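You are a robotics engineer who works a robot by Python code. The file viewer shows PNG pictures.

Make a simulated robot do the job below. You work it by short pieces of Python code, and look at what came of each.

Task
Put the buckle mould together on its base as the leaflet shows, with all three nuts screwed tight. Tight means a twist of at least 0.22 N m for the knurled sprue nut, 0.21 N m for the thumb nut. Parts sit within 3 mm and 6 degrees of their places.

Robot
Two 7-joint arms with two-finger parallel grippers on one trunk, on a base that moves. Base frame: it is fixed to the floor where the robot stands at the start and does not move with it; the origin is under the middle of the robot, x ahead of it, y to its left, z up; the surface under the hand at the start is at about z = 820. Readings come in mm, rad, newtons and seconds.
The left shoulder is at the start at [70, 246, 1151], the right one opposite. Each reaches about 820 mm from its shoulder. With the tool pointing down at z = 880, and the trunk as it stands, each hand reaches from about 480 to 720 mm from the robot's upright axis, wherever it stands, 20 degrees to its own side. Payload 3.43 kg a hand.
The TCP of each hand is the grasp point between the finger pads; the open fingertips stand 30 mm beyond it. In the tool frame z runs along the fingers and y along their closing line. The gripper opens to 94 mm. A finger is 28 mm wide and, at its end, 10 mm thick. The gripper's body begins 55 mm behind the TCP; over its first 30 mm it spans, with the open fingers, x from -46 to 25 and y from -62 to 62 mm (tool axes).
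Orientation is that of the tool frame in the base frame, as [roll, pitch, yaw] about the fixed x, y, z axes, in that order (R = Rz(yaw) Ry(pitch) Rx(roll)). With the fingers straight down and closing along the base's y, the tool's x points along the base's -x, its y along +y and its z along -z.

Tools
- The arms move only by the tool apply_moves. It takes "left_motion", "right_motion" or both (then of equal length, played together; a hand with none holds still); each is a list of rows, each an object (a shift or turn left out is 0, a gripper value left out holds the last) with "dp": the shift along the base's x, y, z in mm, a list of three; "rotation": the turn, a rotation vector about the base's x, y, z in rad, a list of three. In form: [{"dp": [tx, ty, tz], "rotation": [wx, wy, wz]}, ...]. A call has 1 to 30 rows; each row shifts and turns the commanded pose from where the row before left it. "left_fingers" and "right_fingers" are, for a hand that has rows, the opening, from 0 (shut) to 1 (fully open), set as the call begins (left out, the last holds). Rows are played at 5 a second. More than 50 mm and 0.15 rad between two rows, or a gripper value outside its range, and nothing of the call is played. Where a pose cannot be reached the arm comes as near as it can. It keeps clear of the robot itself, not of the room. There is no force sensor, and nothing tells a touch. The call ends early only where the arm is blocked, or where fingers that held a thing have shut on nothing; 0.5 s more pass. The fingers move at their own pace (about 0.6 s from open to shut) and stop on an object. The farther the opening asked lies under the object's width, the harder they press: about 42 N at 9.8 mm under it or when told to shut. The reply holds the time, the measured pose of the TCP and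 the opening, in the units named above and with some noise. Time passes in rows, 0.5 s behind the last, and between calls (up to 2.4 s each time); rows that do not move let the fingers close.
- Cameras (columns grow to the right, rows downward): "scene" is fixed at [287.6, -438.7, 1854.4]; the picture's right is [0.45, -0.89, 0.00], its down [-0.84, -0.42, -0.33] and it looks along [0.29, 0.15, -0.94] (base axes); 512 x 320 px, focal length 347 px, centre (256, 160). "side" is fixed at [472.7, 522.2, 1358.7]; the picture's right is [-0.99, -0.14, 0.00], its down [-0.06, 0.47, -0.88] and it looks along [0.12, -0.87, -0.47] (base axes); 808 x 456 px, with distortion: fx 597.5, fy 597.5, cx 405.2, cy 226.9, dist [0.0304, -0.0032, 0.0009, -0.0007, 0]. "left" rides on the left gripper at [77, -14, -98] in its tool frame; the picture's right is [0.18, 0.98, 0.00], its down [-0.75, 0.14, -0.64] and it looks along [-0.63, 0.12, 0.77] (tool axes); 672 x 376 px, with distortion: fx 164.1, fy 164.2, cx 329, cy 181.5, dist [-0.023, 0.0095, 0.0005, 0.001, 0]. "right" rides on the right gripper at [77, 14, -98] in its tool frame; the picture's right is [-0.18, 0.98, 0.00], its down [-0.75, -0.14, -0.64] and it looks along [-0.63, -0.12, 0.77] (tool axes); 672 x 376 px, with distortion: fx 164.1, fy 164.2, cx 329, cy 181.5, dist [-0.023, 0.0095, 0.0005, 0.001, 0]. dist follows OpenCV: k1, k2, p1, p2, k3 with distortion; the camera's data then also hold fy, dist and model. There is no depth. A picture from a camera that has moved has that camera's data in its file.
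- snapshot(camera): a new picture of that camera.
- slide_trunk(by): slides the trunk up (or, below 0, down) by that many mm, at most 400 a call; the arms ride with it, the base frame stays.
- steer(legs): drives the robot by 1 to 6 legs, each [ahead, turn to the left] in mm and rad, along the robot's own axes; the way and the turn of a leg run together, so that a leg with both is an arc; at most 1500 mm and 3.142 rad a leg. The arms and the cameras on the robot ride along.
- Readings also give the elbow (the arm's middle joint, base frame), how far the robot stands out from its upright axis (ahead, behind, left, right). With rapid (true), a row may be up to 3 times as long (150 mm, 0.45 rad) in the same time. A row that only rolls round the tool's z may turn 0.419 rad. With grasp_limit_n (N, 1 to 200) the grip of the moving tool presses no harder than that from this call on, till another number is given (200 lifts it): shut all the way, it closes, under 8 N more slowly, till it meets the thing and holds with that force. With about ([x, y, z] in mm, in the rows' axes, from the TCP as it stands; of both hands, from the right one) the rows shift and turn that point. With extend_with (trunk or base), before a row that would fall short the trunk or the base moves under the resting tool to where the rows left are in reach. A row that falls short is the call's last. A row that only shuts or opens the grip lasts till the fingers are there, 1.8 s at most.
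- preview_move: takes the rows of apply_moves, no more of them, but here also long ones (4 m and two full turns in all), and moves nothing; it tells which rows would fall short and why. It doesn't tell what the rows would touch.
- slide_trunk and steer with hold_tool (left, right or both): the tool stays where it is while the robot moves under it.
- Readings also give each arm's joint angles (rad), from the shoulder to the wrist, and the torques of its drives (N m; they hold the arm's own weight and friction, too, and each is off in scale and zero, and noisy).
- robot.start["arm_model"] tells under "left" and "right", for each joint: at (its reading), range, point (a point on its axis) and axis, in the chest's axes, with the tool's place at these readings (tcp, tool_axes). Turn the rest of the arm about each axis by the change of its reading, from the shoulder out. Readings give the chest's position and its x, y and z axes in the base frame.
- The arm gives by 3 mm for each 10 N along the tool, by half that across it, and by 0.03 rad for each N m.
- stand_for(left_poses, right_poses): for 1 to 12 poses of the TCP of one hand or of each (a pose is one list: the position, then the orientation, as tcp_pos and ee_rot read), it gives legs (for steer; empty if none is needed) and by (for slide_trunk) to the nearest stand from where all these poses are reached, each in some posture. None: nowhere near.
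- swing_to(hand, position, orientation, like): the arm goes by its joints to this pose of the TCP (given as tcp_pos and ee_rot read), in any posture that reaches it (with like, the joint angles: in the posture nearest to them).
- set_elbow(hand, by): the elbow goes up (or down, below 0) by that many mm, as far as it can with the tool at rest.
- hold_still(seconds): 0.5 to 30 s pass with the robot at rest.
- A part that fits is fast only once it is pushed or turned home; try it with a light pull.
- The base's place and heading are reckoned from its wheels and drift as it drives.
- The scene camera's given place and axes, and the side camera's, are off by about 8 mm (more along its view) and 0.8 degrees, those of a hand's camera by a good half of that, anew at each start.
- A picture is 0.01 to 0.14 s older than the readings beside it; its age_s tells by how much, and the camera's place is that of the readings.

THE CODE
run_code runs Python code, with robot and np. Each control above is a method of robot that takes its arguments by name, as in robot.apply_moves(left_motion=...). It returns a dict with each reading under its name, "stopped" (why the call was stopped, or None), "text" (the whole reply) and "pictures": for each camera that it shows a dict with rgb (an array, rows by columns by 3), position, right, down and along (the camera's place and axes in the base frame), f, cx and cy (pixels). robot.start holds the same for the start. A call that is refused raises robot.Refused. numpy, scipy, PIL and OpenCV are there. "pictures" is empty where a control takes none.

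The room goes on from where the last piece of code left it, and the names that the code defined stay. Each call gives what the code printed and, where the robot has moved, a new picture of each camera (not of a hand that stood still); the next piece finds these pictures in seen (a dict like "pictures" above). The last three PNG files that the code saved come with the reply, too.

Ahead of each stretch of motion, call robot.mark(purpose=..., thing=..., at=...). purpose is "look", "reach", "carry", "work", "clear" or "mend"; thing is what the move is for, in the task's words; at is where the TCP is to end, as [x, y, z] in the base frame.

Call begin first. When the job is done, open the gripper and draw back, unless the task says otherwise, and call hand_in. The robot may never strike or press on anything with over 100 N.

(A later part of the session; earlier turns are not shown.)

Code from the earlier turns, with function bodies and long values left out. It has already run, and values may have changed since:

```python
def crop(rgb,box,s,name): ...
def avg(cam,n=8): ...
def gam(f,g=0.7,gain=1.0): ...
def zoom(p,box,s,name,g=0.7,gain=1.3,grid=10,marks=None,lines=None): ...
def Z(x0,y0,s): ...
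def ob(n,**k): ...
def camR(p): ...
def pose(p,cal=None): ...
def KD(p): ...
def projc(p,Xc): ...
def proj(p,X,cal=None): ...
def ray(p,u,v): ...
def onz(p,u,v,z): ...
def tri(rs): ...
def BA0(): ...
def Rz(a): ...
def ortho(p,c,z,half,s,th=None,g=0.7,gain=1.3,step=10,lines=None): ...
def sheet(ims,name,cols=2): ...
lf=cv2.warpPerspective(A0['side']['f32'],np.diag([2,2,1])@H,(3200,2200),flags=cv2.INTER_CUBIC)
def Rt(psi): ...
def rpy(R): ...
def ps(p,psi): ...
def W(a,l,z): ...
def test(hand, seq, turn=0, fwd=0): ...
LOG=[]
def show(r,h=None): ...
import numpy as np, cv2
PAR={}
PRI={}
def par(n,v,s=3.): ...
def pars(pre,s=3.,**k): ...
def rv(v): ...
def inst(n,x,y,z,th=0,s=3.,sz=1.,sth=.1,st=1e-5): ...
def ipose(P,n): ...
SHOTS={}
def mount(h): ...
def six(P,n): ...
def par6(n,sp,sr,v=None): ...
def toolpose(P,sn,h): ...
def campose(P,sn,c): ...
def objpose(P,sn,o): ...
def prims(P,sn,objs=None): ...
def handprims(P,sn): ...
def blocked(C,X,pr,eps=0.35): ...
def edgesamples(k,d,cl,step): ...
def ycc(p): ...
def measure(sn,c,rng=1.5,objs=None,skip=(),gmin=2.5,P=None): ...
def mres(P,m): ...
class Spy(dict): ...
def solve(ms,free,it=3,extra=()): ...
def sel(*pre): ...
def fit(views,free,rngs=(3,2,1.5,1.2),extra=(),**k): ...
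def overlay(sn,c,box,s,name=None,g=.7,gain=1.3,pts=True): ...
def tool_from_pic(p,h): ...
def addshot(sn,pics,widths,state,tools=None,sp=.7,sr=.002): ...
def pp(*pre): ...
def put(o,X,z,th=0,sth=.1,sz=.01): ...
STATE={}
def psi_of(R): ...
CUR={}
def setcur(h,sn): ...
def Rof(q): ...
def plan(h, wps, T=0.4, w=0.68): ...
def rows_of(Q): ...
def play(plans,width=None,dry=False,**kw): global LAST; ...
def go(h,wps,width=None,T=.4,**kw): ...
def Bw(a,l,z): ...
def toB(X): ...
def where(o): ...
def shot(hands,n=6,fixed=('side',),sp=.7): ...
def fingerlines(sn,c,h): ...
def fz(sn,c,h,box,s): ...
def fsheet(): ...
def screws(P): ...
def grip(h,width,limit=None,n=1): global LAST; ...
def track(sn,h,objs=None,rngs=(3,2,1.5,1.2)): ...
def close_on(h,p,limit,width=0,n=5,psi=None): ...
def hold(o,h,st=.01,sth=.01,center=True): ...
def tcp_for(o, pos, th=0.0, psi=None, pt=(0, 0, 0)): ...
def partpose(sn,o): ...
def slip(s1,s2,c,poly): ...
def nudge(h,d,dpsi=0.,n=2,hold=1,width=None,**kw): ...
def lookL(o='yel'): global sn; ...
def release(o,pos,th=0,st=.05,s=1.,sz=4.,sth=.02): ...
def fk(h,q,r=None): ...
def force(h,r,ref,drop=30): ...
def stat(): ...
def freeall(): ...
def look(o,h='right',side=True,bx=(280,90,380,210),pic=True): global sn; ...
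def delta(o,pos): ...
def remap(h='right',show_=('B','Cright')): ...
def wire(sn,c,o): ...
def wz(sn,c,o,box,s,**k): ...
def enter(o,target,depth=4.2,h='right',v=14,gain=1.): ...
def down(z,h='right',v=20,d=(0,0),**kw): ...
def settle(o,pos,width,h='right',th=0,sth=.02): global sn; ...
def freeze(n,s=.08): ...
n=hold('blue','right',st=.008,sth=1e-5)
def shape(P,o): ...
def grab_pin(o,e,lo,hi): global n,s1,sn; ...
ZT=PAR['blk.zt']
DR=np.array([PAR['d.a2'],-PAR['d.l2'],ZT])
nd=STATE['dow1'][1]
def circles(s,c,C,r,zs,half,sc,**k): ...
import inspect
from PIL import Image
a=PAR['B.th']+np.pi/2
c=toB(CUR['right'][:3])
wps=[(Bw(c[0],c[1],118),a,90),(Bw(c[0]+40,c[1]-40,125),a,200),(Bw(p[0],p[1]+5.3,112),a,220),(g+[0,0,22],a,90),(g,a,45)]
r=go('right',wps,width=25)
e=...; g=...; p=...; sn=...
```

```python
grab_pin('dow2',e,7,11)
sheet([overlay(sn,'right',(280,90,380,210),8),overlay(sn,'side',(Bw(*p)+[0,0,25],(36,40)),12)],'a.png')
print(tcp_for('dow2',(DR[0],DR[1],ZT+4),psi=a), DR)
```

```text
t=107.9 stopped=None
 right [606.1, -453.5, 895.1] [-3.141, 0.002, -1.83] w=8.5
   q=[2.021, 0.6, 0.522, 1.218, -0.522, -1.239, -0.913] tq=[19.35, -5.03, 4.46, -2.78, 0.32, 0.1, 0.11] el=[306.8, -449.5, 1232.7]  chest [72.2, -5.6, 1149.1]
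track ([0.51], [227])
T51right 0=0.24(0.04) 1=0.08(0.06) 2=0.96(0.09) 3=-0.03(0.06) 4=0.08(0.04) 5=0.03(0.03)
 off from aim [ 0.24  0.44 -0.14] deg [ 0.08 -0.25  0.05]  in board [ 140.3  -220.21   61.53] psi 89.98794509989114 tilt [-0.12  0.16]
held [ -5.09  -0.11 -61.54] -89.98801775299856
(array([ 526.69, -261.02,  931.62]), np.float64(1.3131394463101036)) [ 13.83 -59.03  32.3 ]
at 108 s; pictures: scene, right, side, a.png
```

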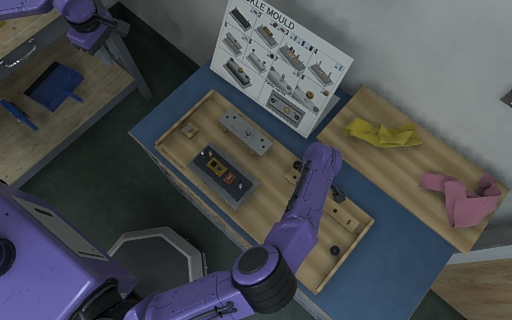

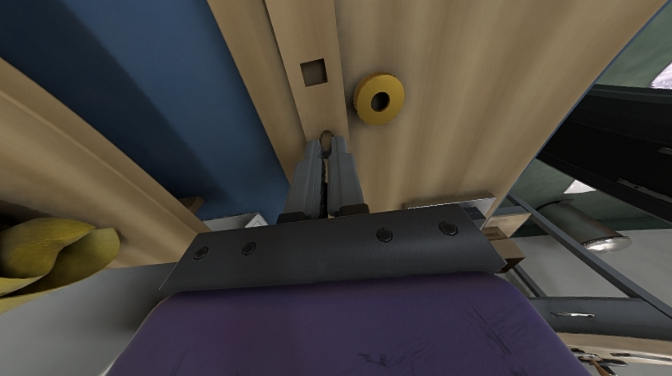

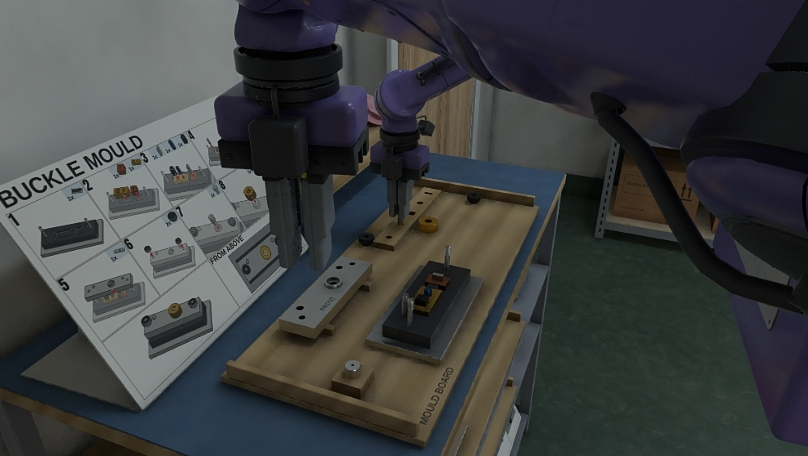

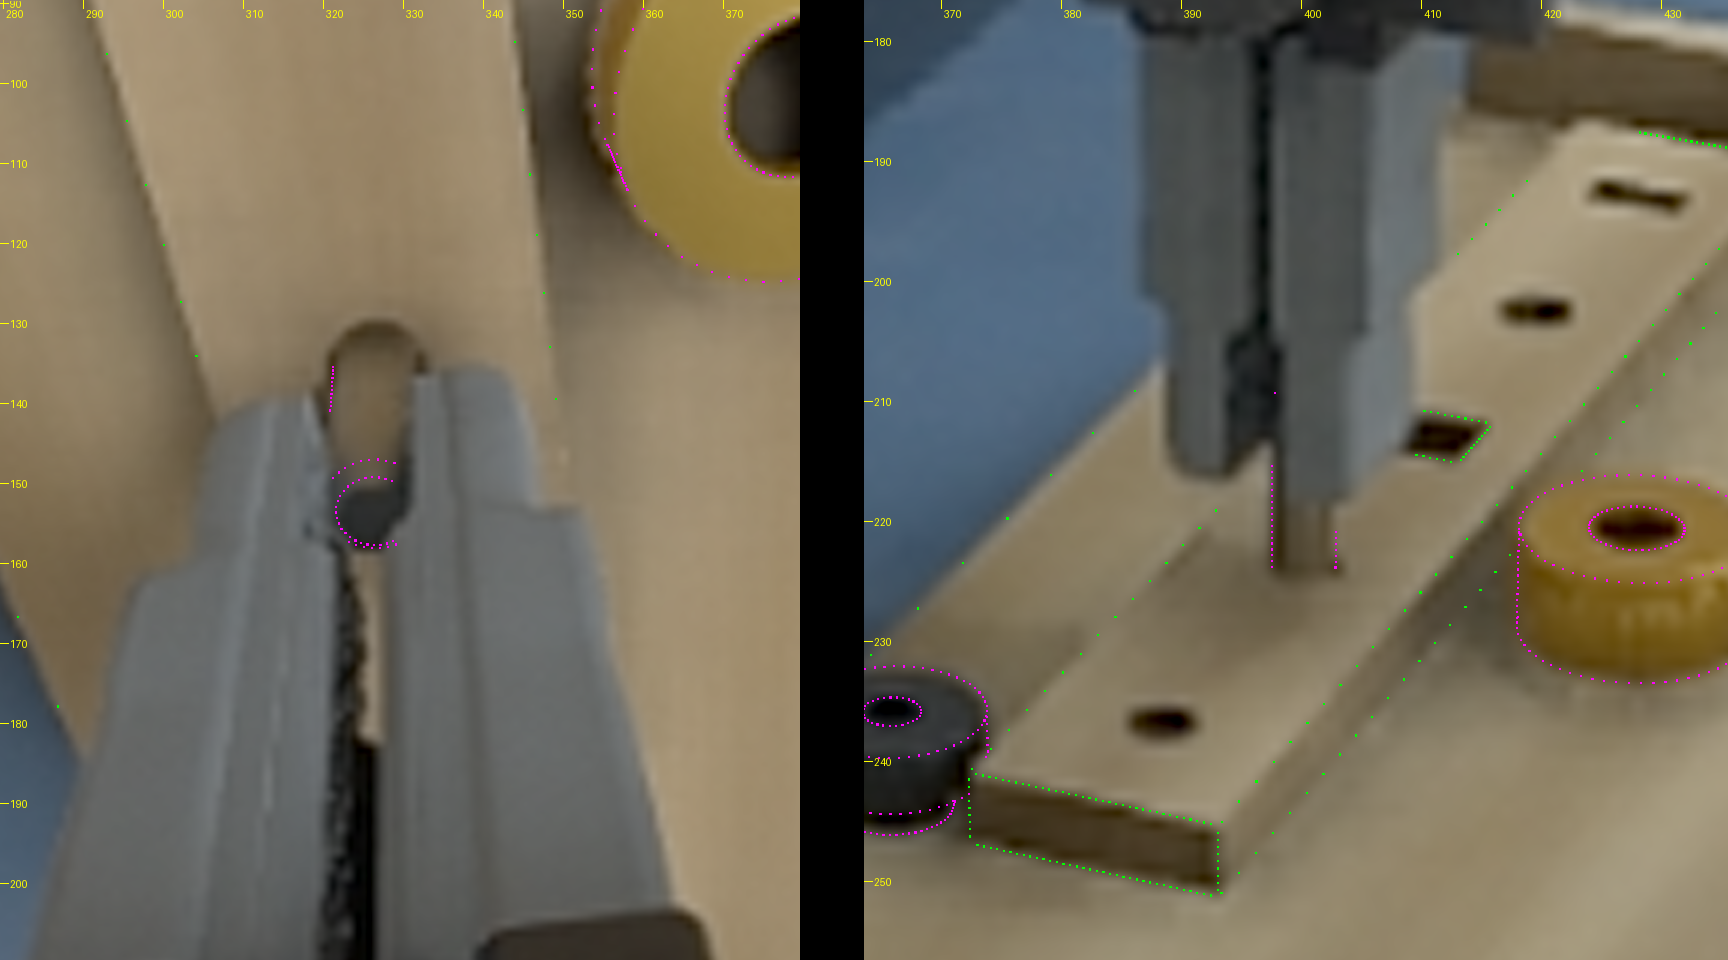

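```python
t,_=tcp_for('dow2',(DR[0],DR[1],ZT+3),psi=a)
robot.mark(purpose='carry',thing='second dowel',at=[float(x) for x in t-[0,0,13]])
c=CUR['right'][:3].copy()
wps=[(c+[0,0,18],a,45),(c+[0,0,35],a,110),(Bw(60,-75,118),a,200),(t+[0,0,17],a,130),(t,a,40)]
r=go('right',wps)
if r:
    ref=LOG[-1]; b=look('dow2'); print(b-DR)
```

```text
t=111.2 stopped=None
 right [527.7, -260.9, 928.3] [-3.136, 0.007, -1.831] w=8.5
   q=[2.33, 0.433, 0.522, 1.841, -0.639, -1.021, -0.415] tq=[15.64, -1.48, 4.38, -2.86, -0.08, 0.07, 0.15] el=[292.6, -400.7, 1318.8]  chest [72.8, -6.5, 1150.0]
([0.49, 0.44], [735, 28])
dow2_h51 x=-4.39(0.22) y=-0.29(0.09) z=-61.54(0.11) rx=-0.21(0.14) ry=0.04(0.28)
  dow2 in board [ 14.65 -58.51  34.12] yaw 89.91 axis leans (deg, a l) [-0.54 -0.34]
 tcp [ 14.01 -54.53  95.69] off aim [ 0.18 -0.59 -1.15] [-0.09  0.28 -0.42]
[0.83 0.52 1.82]
at 111 s; pictures: scene, right, side, a.png
```

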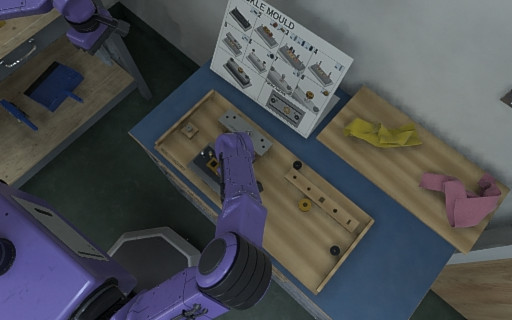

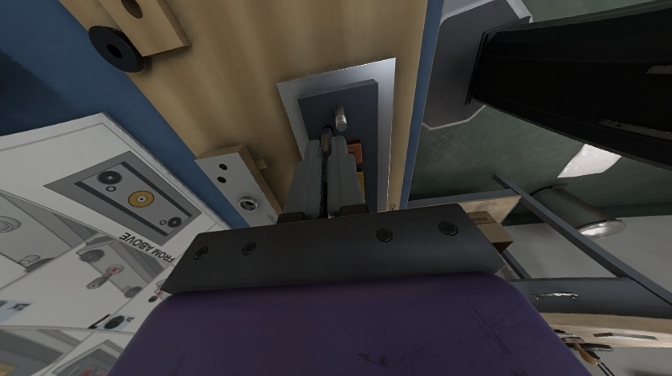

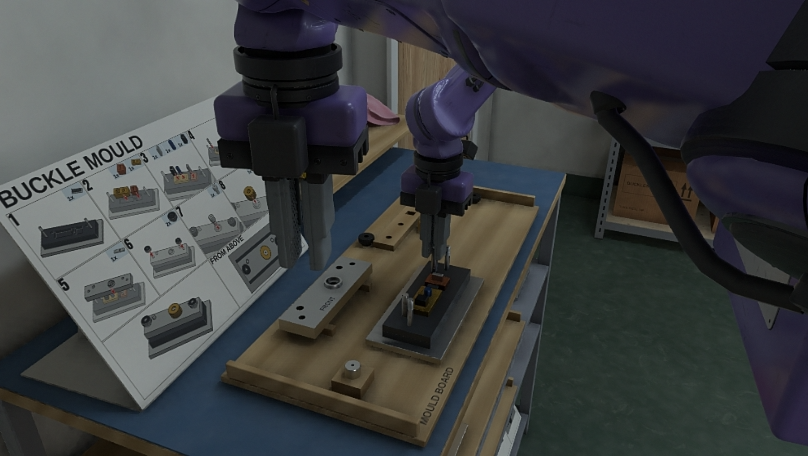

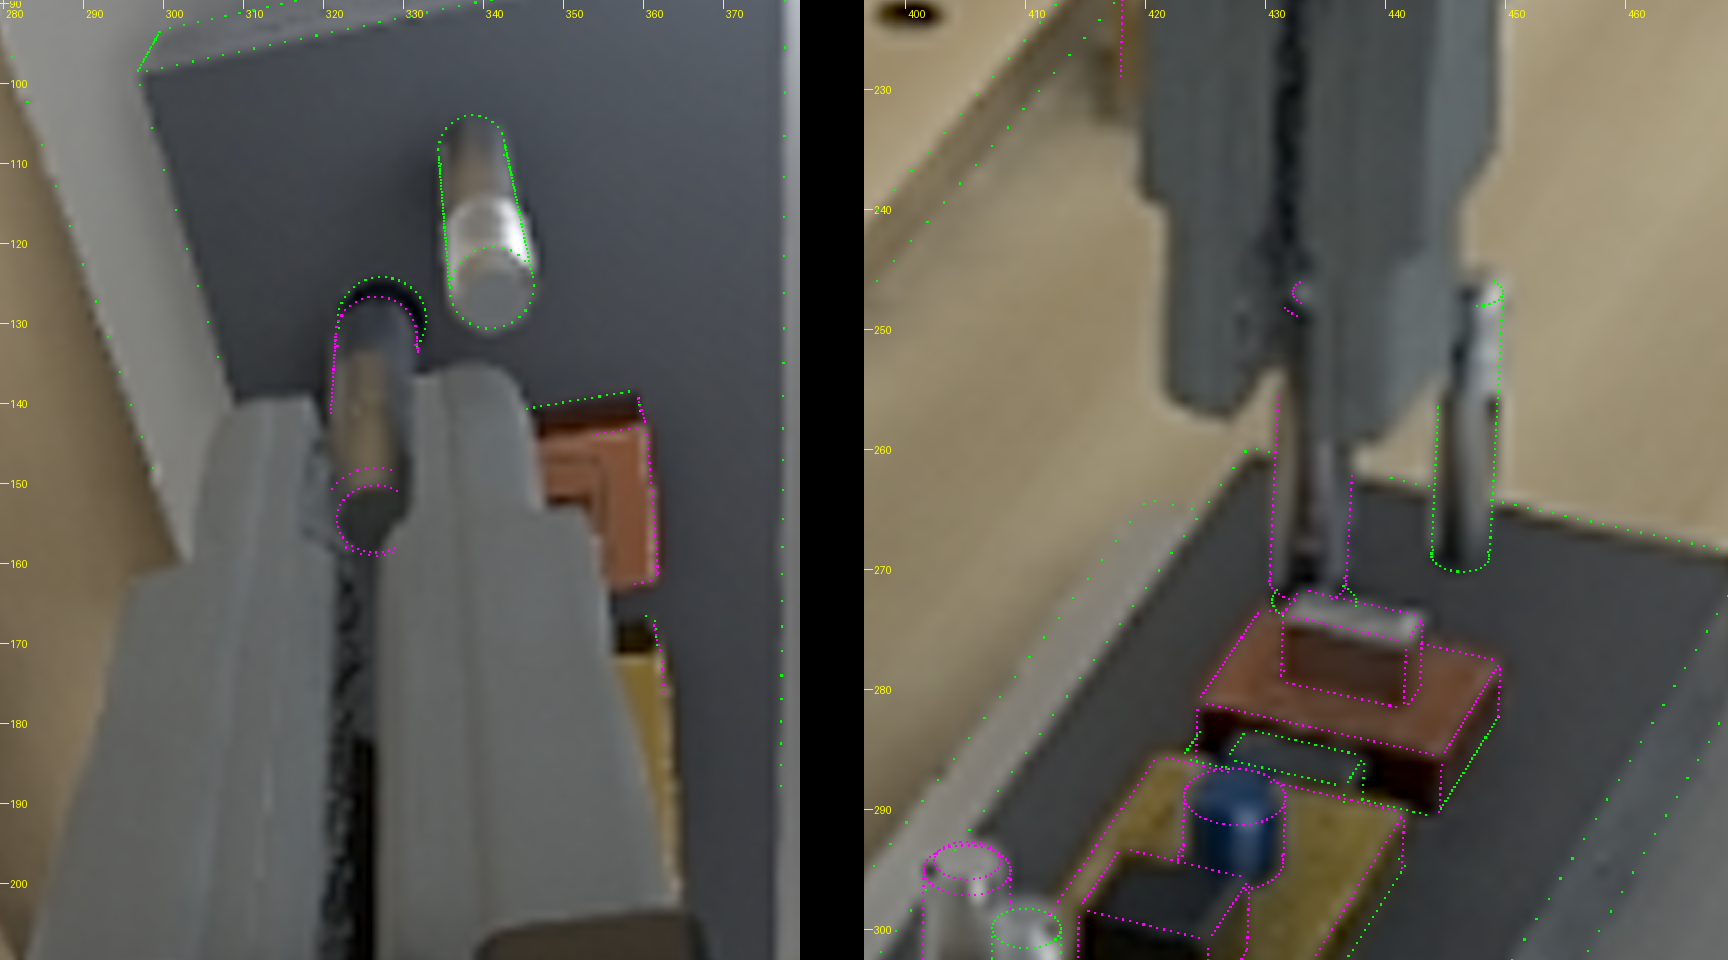

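```python
freeze(n)
b,f=enter('dow2',DR,depth=4.5,gain=.75); print(b-DR)
```

```text
t=112.3 stopped=None
 right [526.4, -261.5, 922.9] [-3.136, 0.007, -1.831] w=8.5
   q=[2.318, 0.429, 0.517, 1.841, -0.651, -1.005, -0.417] tq=[15.82, -1.19, 4.3, -3.09, 0.07, 0.01, 0.05] el=[294.4, -402.6, 1317.1]  chest [72.9, -6.5, 1150.0]
([0.52, 1.01], [704, 19])
dow2_h51 x=-4.40(0.06) y=-0.32(0.06) z=-61.55(0.07) th=0.00(0.06) rx=-0.23(0.05) ry=0.04(0.05)
  dow2 in board [ 14.2  -58.99  27.98] yaw 89.93 axis leans (deg, a l) [-0.56 -0.32]
 tcp [ 13.54 -54.98  89.55] off aim [ 0.15 -0.07  0.18] [ 0.02 -0.01  0.01]
force [ 0.52  0.11 -1.11] depth 4.321637003924607
[ 0.37  0.04 -4.32]
at 112 s; pictures: scene, right, side, a.png
```

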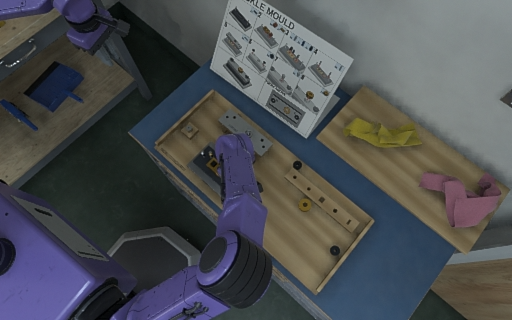

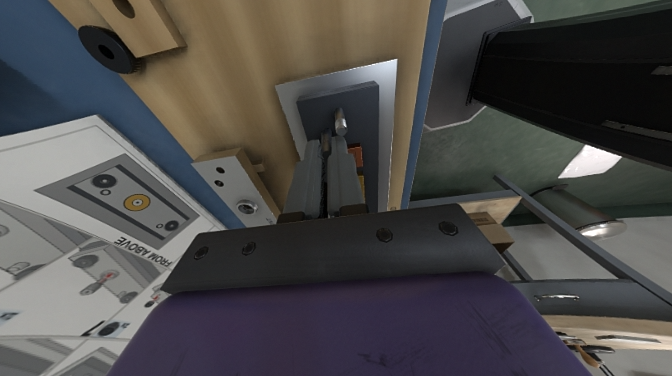

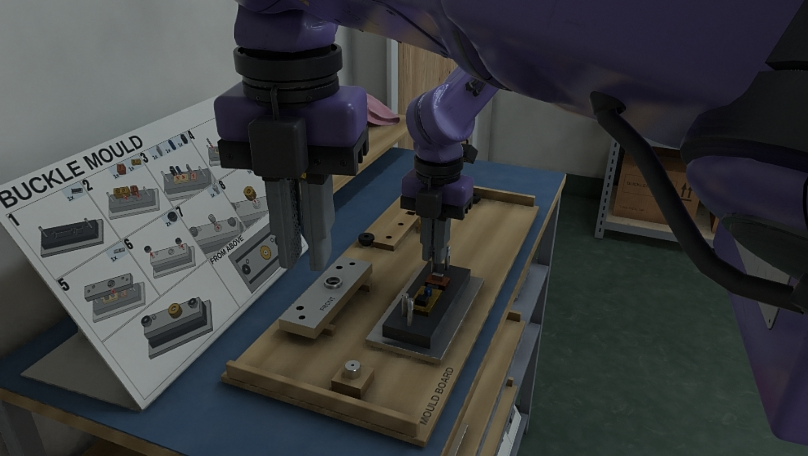

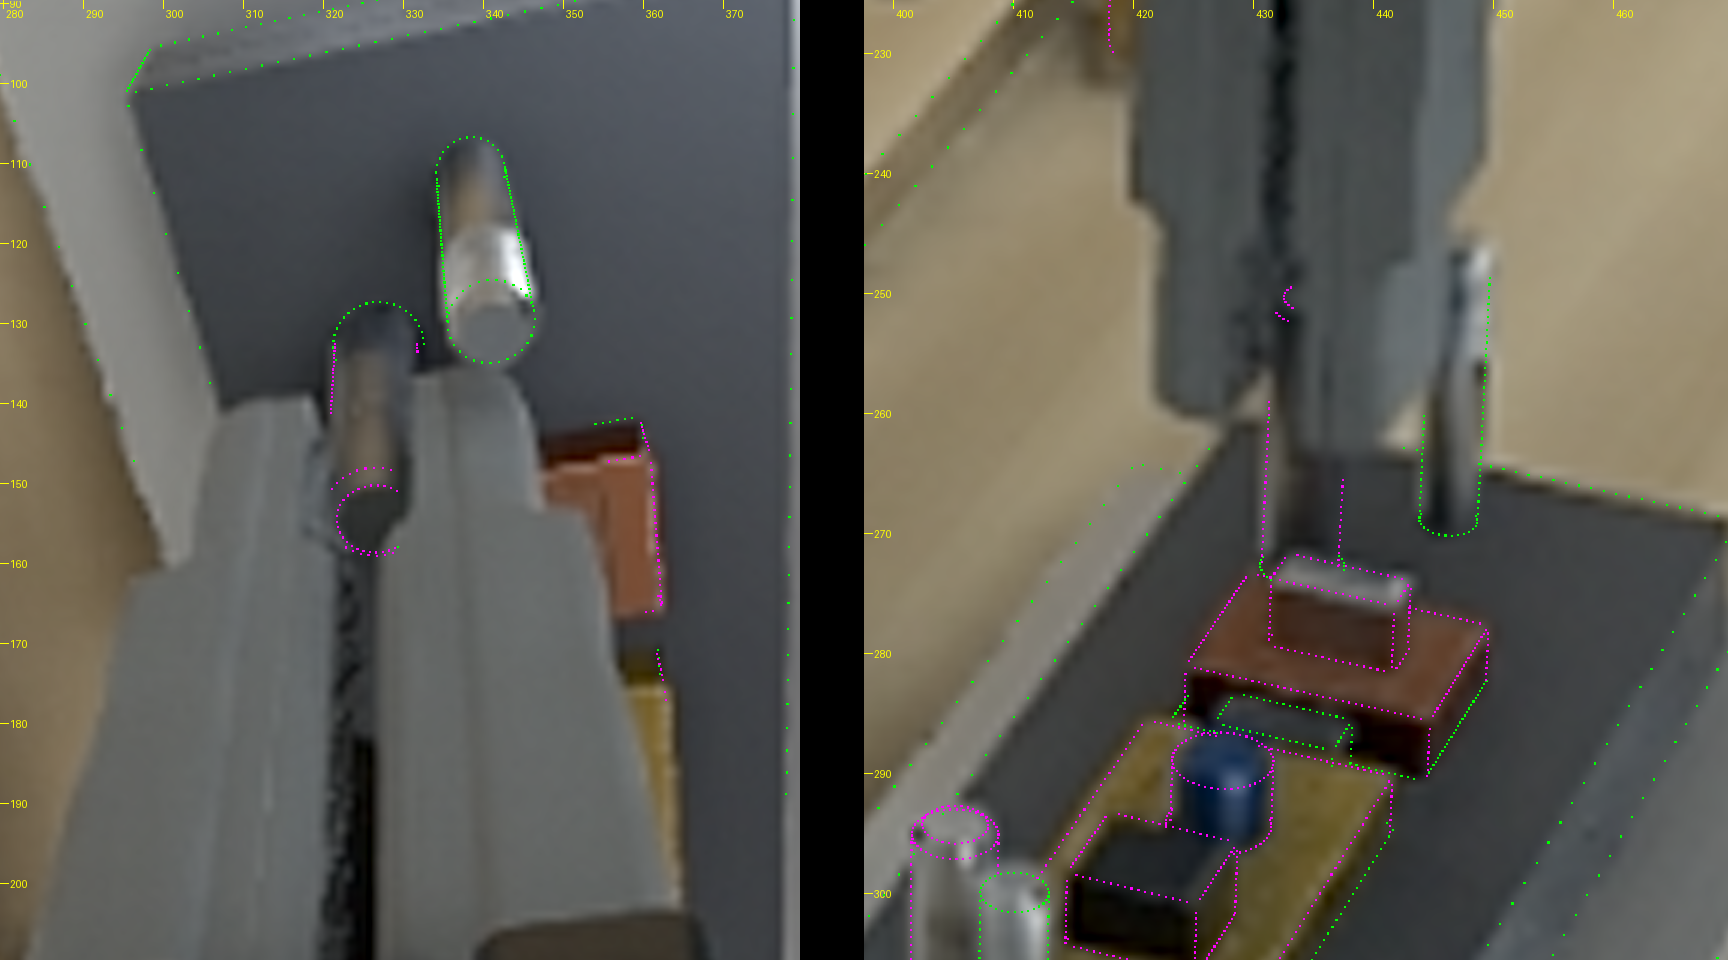

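```python
f=down(81.8,d=(0,0)); b=look('dow2',pic=False)
if b[2]<23.2: nr=settle('dow2',(DR[0],DR[1],22.3),22,th=np.pi/2,sth=1e-5)
```

```text
t=113.0 stopped=None
 right [526.0, -261.7, 917.3] [-3.136, 0.007, -1.829] w=8.5
   q=[2.306, 0.422, 0.513, 1.838, -0.661, -0.99, -0.417] tq=[14.46, -1.76, 3.81, -2.73, -0.13, 0.19, 0.12] el=[298.0, -398.1, 1315.0]  chest [72.5, -6.4, 1150.1]
force [-0.85 -0.38  3.26]
([0.5, 1.05], [678, 15])
dow2_h51 x=-4.37(0.06) y=-0.27(0.06) z=-61.54(0.07) th=0.00(0.06) rx=-0.22(0.05) ry=0.05(0.05)
  dow2 in board [ 14.25 -58.87  22.28] yaw 89.92 axis leans (deg, a l) [-0.54 -0.29]
 tcp [ 13.64 -54.87  83.84] off aim [0.1  0.11 2.04] [-0.01 -0.02  0.01]
t=113.6 stopped=None
 right [527.7, -261.4, 915.0] [-3.136, 0.007, -1.829] w=22.3
   q=[2.302, 0.421, 0.511, 1.836, -0.665, -0.984, -0.417] tq=[16.1, -0.42, 4.22, -2.57, -0.02, 0.06, 0.09] el=[298.8, -396.9, 1313.4]  chest [73.1, -6.6, 1149.9]
track ([0.57], [681])
T55right 0=0.63(0.04) 1=0.51(0.03) 2=0.26(0.05) 3=0.03(0.02) 4=0.08(0.02) 5=-0.13(0.01)
 off from aim [ 0.4  -0.16 -2.37] deg [ 0.01 -0.06 -0.02]  in board [ 14.06 -54.93  81.47] psi 89.92977246034701 tilt [ 0.19 -0.41]
([0.45, 0.67], [77, 38])
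dow2_r54 x=14.36(0.10) y=-58.89(0.13) z=22.42(0.09) rx=0.01(0.16) ry=-0.04(0.14)
at 114 s; pictures: scene, right, side, a.png
```

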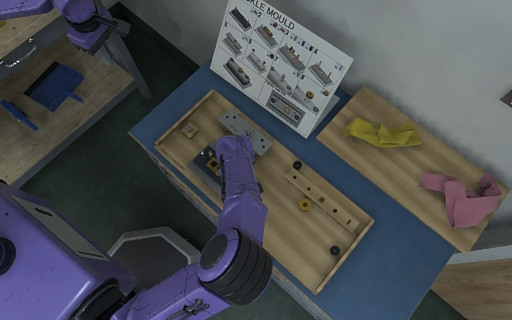

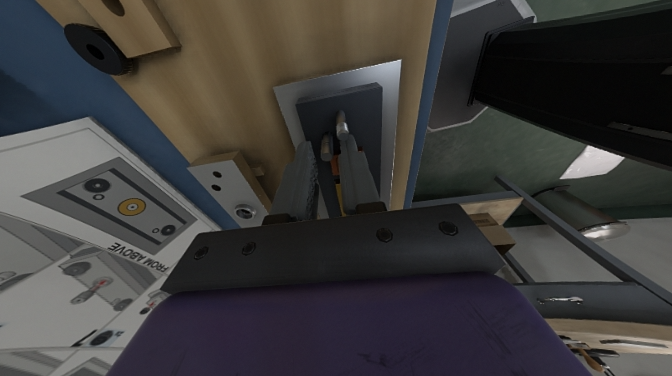

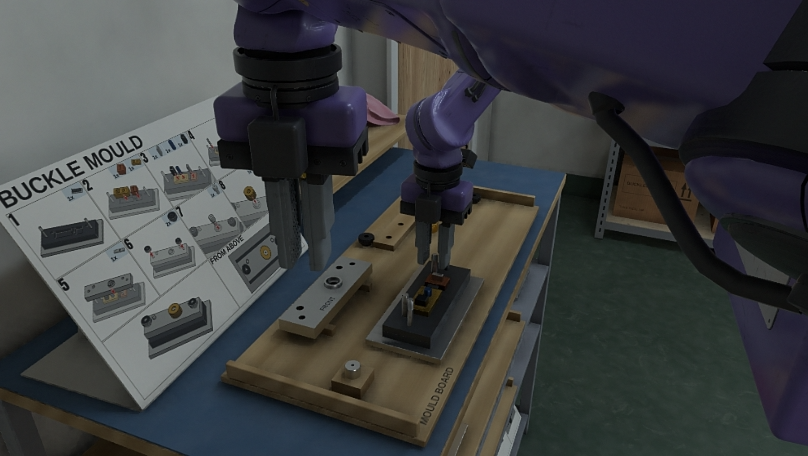

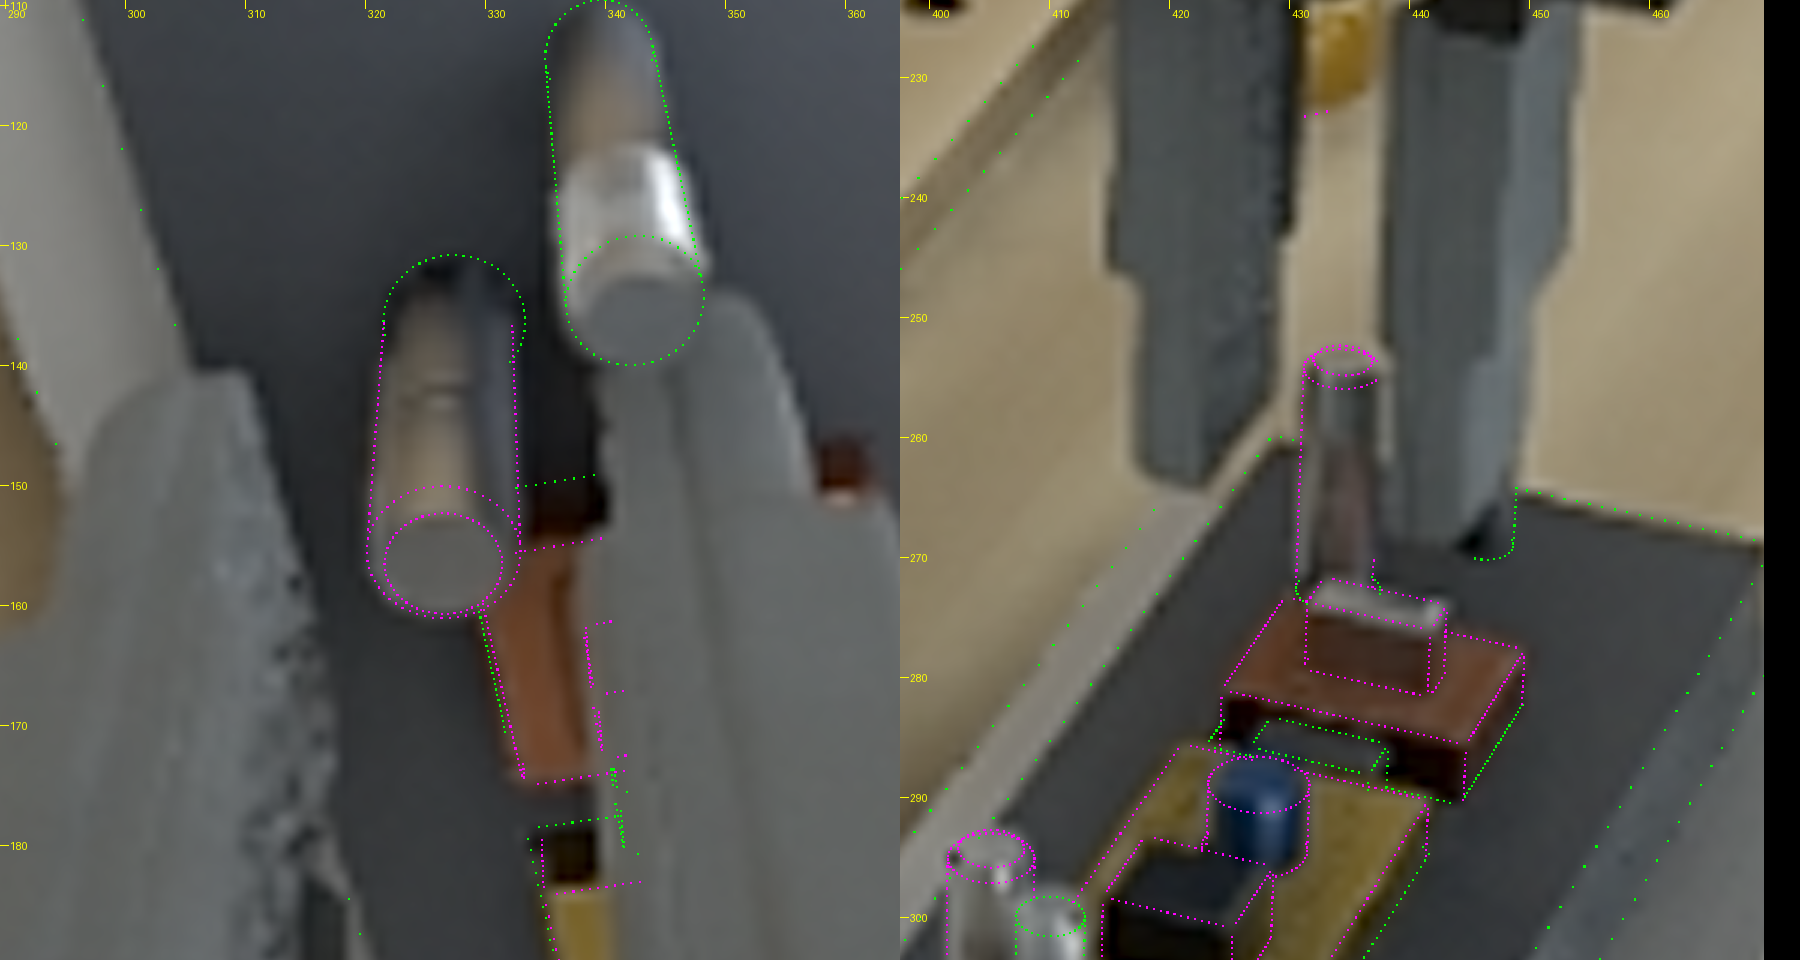

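```python
print({k:round(v,2) for k,v in PAR.items() if not k.startswith('T') and '_' not in k})
pp('plate_0')
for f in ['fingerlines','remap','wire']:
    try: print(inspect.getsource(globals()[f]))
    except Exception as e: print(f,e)
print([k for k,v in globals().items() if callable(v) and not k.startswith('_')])
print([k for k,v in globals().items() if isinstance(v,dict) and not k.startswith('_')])
ps=SHOTS[sn]['pics']['side']
sheet([zoom(ps,(250,165,350,285),8,None),overlay(sn,'side',(270,245,390,350),8)],'a.png')
```

```text
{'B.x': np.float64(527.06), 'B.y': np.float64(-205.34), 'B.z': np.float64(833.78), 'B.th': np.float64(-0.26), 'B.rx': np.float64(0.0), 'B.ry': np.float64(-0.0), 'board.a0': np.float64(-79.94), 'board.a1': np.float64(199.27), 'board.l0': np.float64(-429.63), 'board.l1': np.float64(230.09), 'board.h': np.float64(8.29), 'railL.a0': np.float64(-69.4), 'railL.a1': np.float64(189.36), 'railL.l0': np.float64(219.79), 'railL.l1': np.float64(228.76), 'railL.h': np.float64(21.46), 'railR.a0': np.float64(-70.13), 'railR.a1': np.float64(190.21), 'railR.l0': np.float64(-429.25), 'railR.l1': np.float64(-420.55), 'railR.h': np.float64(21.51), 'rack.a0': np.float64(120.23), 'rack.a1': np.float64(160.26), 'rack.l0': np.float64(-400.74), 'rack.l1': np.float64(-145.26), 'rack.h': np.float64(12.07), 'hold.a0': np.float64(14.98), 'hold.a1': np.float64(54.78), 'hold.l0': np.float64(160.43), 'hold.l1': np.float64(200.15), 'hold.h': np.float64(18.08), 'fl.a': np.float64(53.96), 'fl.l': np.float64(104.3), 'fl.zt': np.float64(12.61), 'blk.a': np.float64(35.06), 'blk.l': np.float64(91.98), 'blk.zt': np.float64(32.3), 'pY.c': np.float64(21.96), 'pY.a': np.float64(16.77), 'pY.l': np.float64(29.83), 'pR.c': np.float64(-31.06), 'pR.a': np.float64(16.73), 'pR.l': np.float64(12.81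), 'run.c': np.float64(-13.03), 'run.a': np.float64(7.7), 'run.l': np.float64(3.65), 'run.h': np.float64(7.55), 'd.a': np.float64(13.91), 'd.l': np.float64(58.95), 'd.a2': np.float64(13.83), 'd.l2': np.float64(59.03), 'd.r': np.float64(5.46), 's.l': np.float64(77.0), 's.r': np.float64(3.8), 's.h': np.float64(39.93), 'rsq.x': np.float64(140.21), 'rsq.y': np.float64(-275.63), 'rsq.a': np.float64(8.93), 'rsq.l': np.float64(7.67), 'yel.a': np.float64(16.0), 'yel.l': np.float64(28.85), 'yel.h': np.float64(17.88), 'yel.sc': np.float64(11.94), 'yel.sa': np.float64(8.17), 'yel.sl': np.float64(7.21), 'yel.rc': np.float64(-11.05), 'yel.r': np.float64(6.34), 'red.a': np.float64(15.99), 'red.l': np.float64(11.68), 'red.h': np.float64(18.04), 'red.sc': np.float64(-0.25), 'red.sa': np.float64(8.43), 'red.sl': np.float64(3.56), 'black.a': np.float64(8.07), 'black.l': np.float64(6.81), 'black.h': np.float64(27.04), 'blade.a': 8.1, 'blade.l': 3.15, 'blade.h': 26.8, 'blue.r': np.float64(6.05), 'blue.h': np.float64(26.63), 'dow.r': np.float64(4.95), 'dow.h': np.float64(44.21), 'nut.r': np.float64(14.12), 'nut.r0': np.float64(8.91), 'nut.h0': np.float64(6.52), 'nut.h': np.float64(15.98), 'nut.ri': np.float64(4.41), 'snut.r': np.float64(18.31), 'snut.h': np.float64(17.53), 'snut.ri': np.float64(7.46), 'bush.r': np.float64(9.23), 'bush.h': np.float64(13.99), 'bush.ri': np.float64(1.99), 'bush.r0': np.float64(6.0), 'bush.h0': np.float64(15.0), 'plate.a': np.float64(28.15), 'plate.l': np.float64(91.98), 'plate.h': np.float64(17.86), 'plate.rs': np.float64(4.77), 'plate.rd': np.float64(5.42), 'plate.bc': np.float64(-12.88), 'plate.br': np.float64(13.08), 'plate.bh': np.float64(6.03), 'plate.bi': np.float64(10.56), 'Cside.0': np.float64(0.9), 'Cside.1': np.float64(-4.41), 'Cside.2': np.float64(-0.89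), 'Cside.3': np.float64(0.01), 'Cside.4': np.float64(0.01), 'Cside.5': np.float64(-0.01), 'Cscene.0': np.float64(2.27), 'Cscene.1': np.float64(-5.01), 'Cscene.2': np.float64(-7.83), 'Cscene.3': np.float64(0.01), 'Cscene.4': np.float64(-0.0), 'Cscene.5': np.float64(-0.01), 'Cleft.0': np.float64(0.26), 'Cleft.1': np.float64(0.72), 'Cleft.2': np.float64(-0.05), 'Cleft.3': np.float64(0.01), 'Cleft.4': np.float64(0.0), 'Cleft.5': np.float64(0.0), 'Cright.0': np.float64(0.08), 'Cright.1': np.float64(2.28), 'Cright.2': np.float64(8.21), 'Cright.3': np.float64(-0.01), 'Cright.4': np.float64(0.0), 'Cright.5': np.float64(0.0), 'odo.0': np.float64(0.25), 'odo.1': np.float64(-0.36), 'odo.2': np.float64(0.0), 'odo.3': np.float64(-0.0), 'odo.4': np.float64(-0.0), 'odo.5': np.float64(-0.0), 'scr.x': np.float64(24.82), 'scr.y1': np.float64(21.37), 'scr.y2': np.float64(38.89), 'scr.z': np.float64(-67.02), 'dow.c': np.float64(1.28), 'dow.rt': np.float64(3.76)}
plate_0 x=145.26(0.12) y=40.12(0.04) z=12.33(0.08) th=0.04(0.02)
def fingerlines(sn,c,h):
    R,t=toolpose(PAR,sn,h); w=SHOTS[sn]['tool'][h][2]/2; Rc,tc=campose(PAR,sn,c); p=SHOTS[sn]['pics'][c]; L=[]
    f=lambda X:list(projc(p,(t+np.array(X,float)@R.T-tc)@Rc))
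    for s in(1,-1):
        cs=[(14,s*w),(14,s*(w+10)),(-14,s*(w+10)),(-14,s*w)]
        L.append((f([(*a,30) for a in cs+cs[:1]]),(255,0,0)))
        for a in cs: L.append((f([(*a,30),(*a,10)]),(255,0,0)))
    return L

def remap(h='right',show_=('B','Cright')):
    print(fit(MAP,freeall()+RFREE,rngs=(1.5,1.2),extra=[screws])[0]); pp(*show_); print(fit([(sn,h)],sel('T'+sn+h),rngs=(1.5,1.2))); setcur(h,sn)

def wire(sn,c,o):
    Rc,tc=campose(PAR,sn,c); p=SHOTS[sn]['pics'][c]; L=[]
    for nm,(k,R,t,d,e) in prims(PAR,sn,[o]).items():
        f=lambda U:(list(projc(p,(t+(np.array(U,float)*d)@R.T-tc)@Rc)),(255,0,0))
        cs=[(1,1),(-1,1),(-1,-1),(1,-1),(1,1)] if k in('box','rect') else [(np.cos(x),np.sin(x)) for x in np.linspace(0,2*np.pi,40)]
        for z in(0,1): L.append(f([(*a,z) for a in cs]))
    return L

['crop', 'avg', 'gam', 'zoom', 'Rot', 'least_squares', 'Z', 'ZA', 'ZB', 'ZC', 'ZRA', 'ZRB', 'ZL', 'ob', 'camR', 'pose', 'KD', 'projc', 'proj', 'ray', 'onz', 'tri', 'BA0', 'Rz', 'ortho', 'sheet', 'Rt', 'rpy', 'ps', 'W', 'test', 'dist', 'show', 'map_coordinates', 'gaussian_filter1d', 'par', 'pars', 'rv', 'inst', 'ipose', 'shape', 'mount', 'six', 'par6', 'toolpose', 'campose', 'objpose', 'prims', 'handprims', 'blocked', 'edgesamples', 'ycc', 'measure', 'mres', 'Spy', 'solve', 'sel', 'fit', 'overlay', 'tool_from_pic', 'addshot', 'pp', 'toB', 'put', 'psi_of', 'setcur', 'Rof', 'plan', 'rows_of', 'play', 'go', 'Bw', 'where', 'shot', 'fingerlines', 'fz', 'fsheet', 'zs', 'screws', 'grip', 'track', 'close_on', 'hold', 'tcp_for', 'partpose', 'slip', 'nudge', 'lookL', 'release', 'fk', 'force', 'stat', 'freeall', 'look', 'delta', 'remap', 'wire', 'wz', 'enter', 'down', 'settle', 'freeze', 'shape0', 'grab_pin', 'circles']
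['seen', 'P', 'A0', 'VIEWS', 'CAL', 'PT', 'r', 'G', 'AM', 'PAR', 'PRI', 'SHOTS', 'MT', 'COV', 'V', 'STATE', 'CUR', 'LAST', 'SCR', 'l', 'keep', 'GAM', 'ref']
at 114 s; pictures: a.png
```

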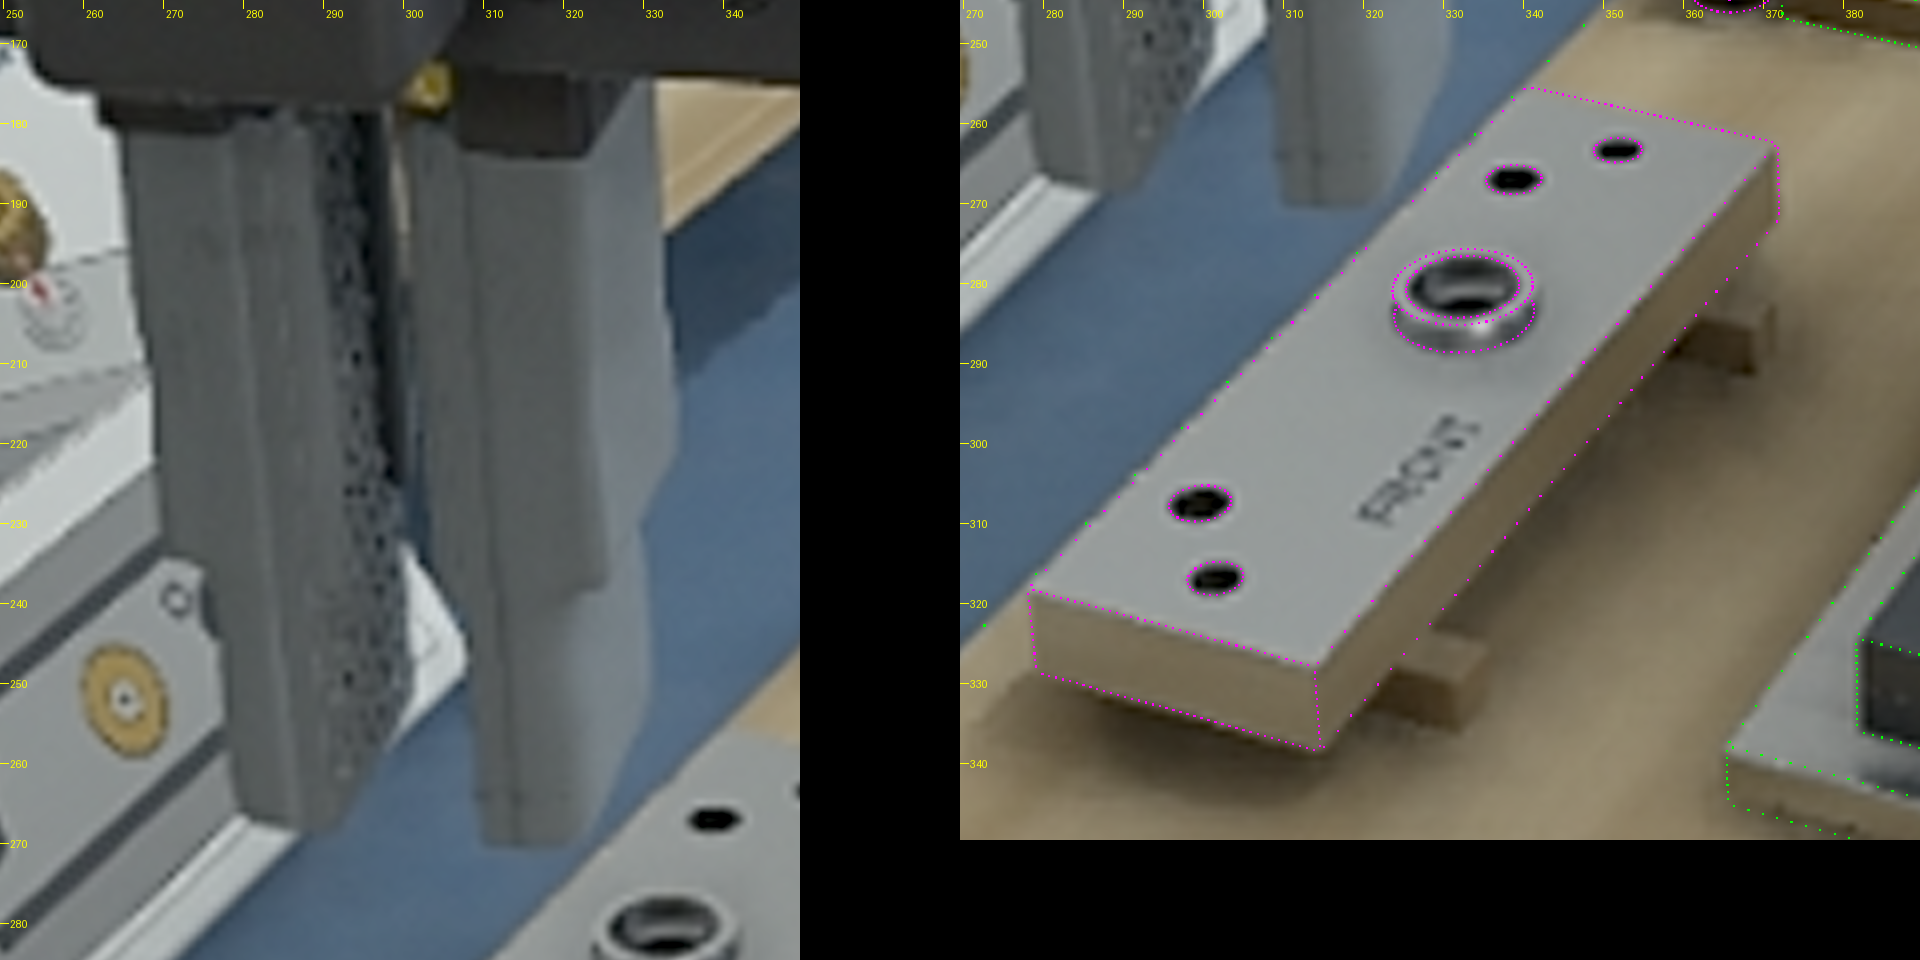

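```python
p,th=where('plate'); a=PAR['B.th']+np.pi/2+th
g=Bw(p[0],p[1],38.0)
robot.mark(purpose='reach',thing='top plate',at=[float(x) for x in g])
c=toB(CUR['right'][:3])
wps=[(Bw(c[0],c[1]+1,116),a,90),(Bw(c[0]+50,c[1]+30,120),a,180),(Bw(p[0],p[1],92),a,200),(g+[0,0,28],a,110),(g,a,55)]
r=go('right',wps,width=76)
if r:
    sn=shot(['right']); track(sn,'right',[x for x in stat() if x!='plate'])
    print(fit([(sn,'right',['plate']),(sn,'side',['plate'])],sel('plate_0'))); pp('plate_0')
    sheet([overlay(sn,'right',(230,40,430,220),5),overlay(sn,'side',(270,225,390,350),7)],'a.png')
    p,th=where('plate'); g=Bw(p[0],p[1],38.0); e=(g-CUR['right'][:3])@Rz(CUR['right'][3]); print(p,e,np.degrees(PAR['B.th']+np.pi/2+th-CUR['right'][3]))
```

```text
t=116.4 stopped=None
 right [678.1, -202.6, 871.9] [3.141, 0.0, -1.829] w=75.6
   q=[1.805, 0.037, 0.663, 0.906, -0.387, -1.292, -0.571] tq=[21.67, 1.43, 3.07, -3.46, -0.08, 0.06, 0.1] el=[385.1, -298.1, 1195.0]  chest [73.0, -6.4, 1150.1]
track ([0.94], [315])
T56right 0=0.61(0.04) 1=-1.03(0.13) 2=-0.48(0.07) 3=-0.04(0.04) 4=0.24(0.03) 5=-0.08(0.05)
 off from aim [-0.43 -2.73 -0.25] deg [-0.02 -0.02  0.25]  in board [145.54  37.37  37.75] psi 90.02655052904962 tilt [-0.02  0.25]
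([0.82, 0.55], [192, 253])
plate_0 x=145.28(0.03) y=39.91(0.04) z=12.02(0.04) th=-0.04(0.03)
[145.28  39.91  12.02] [2.55 0.26 0.25] -0.06852198351441288
at 116 s; pictures: scene, right, side, a.png
```

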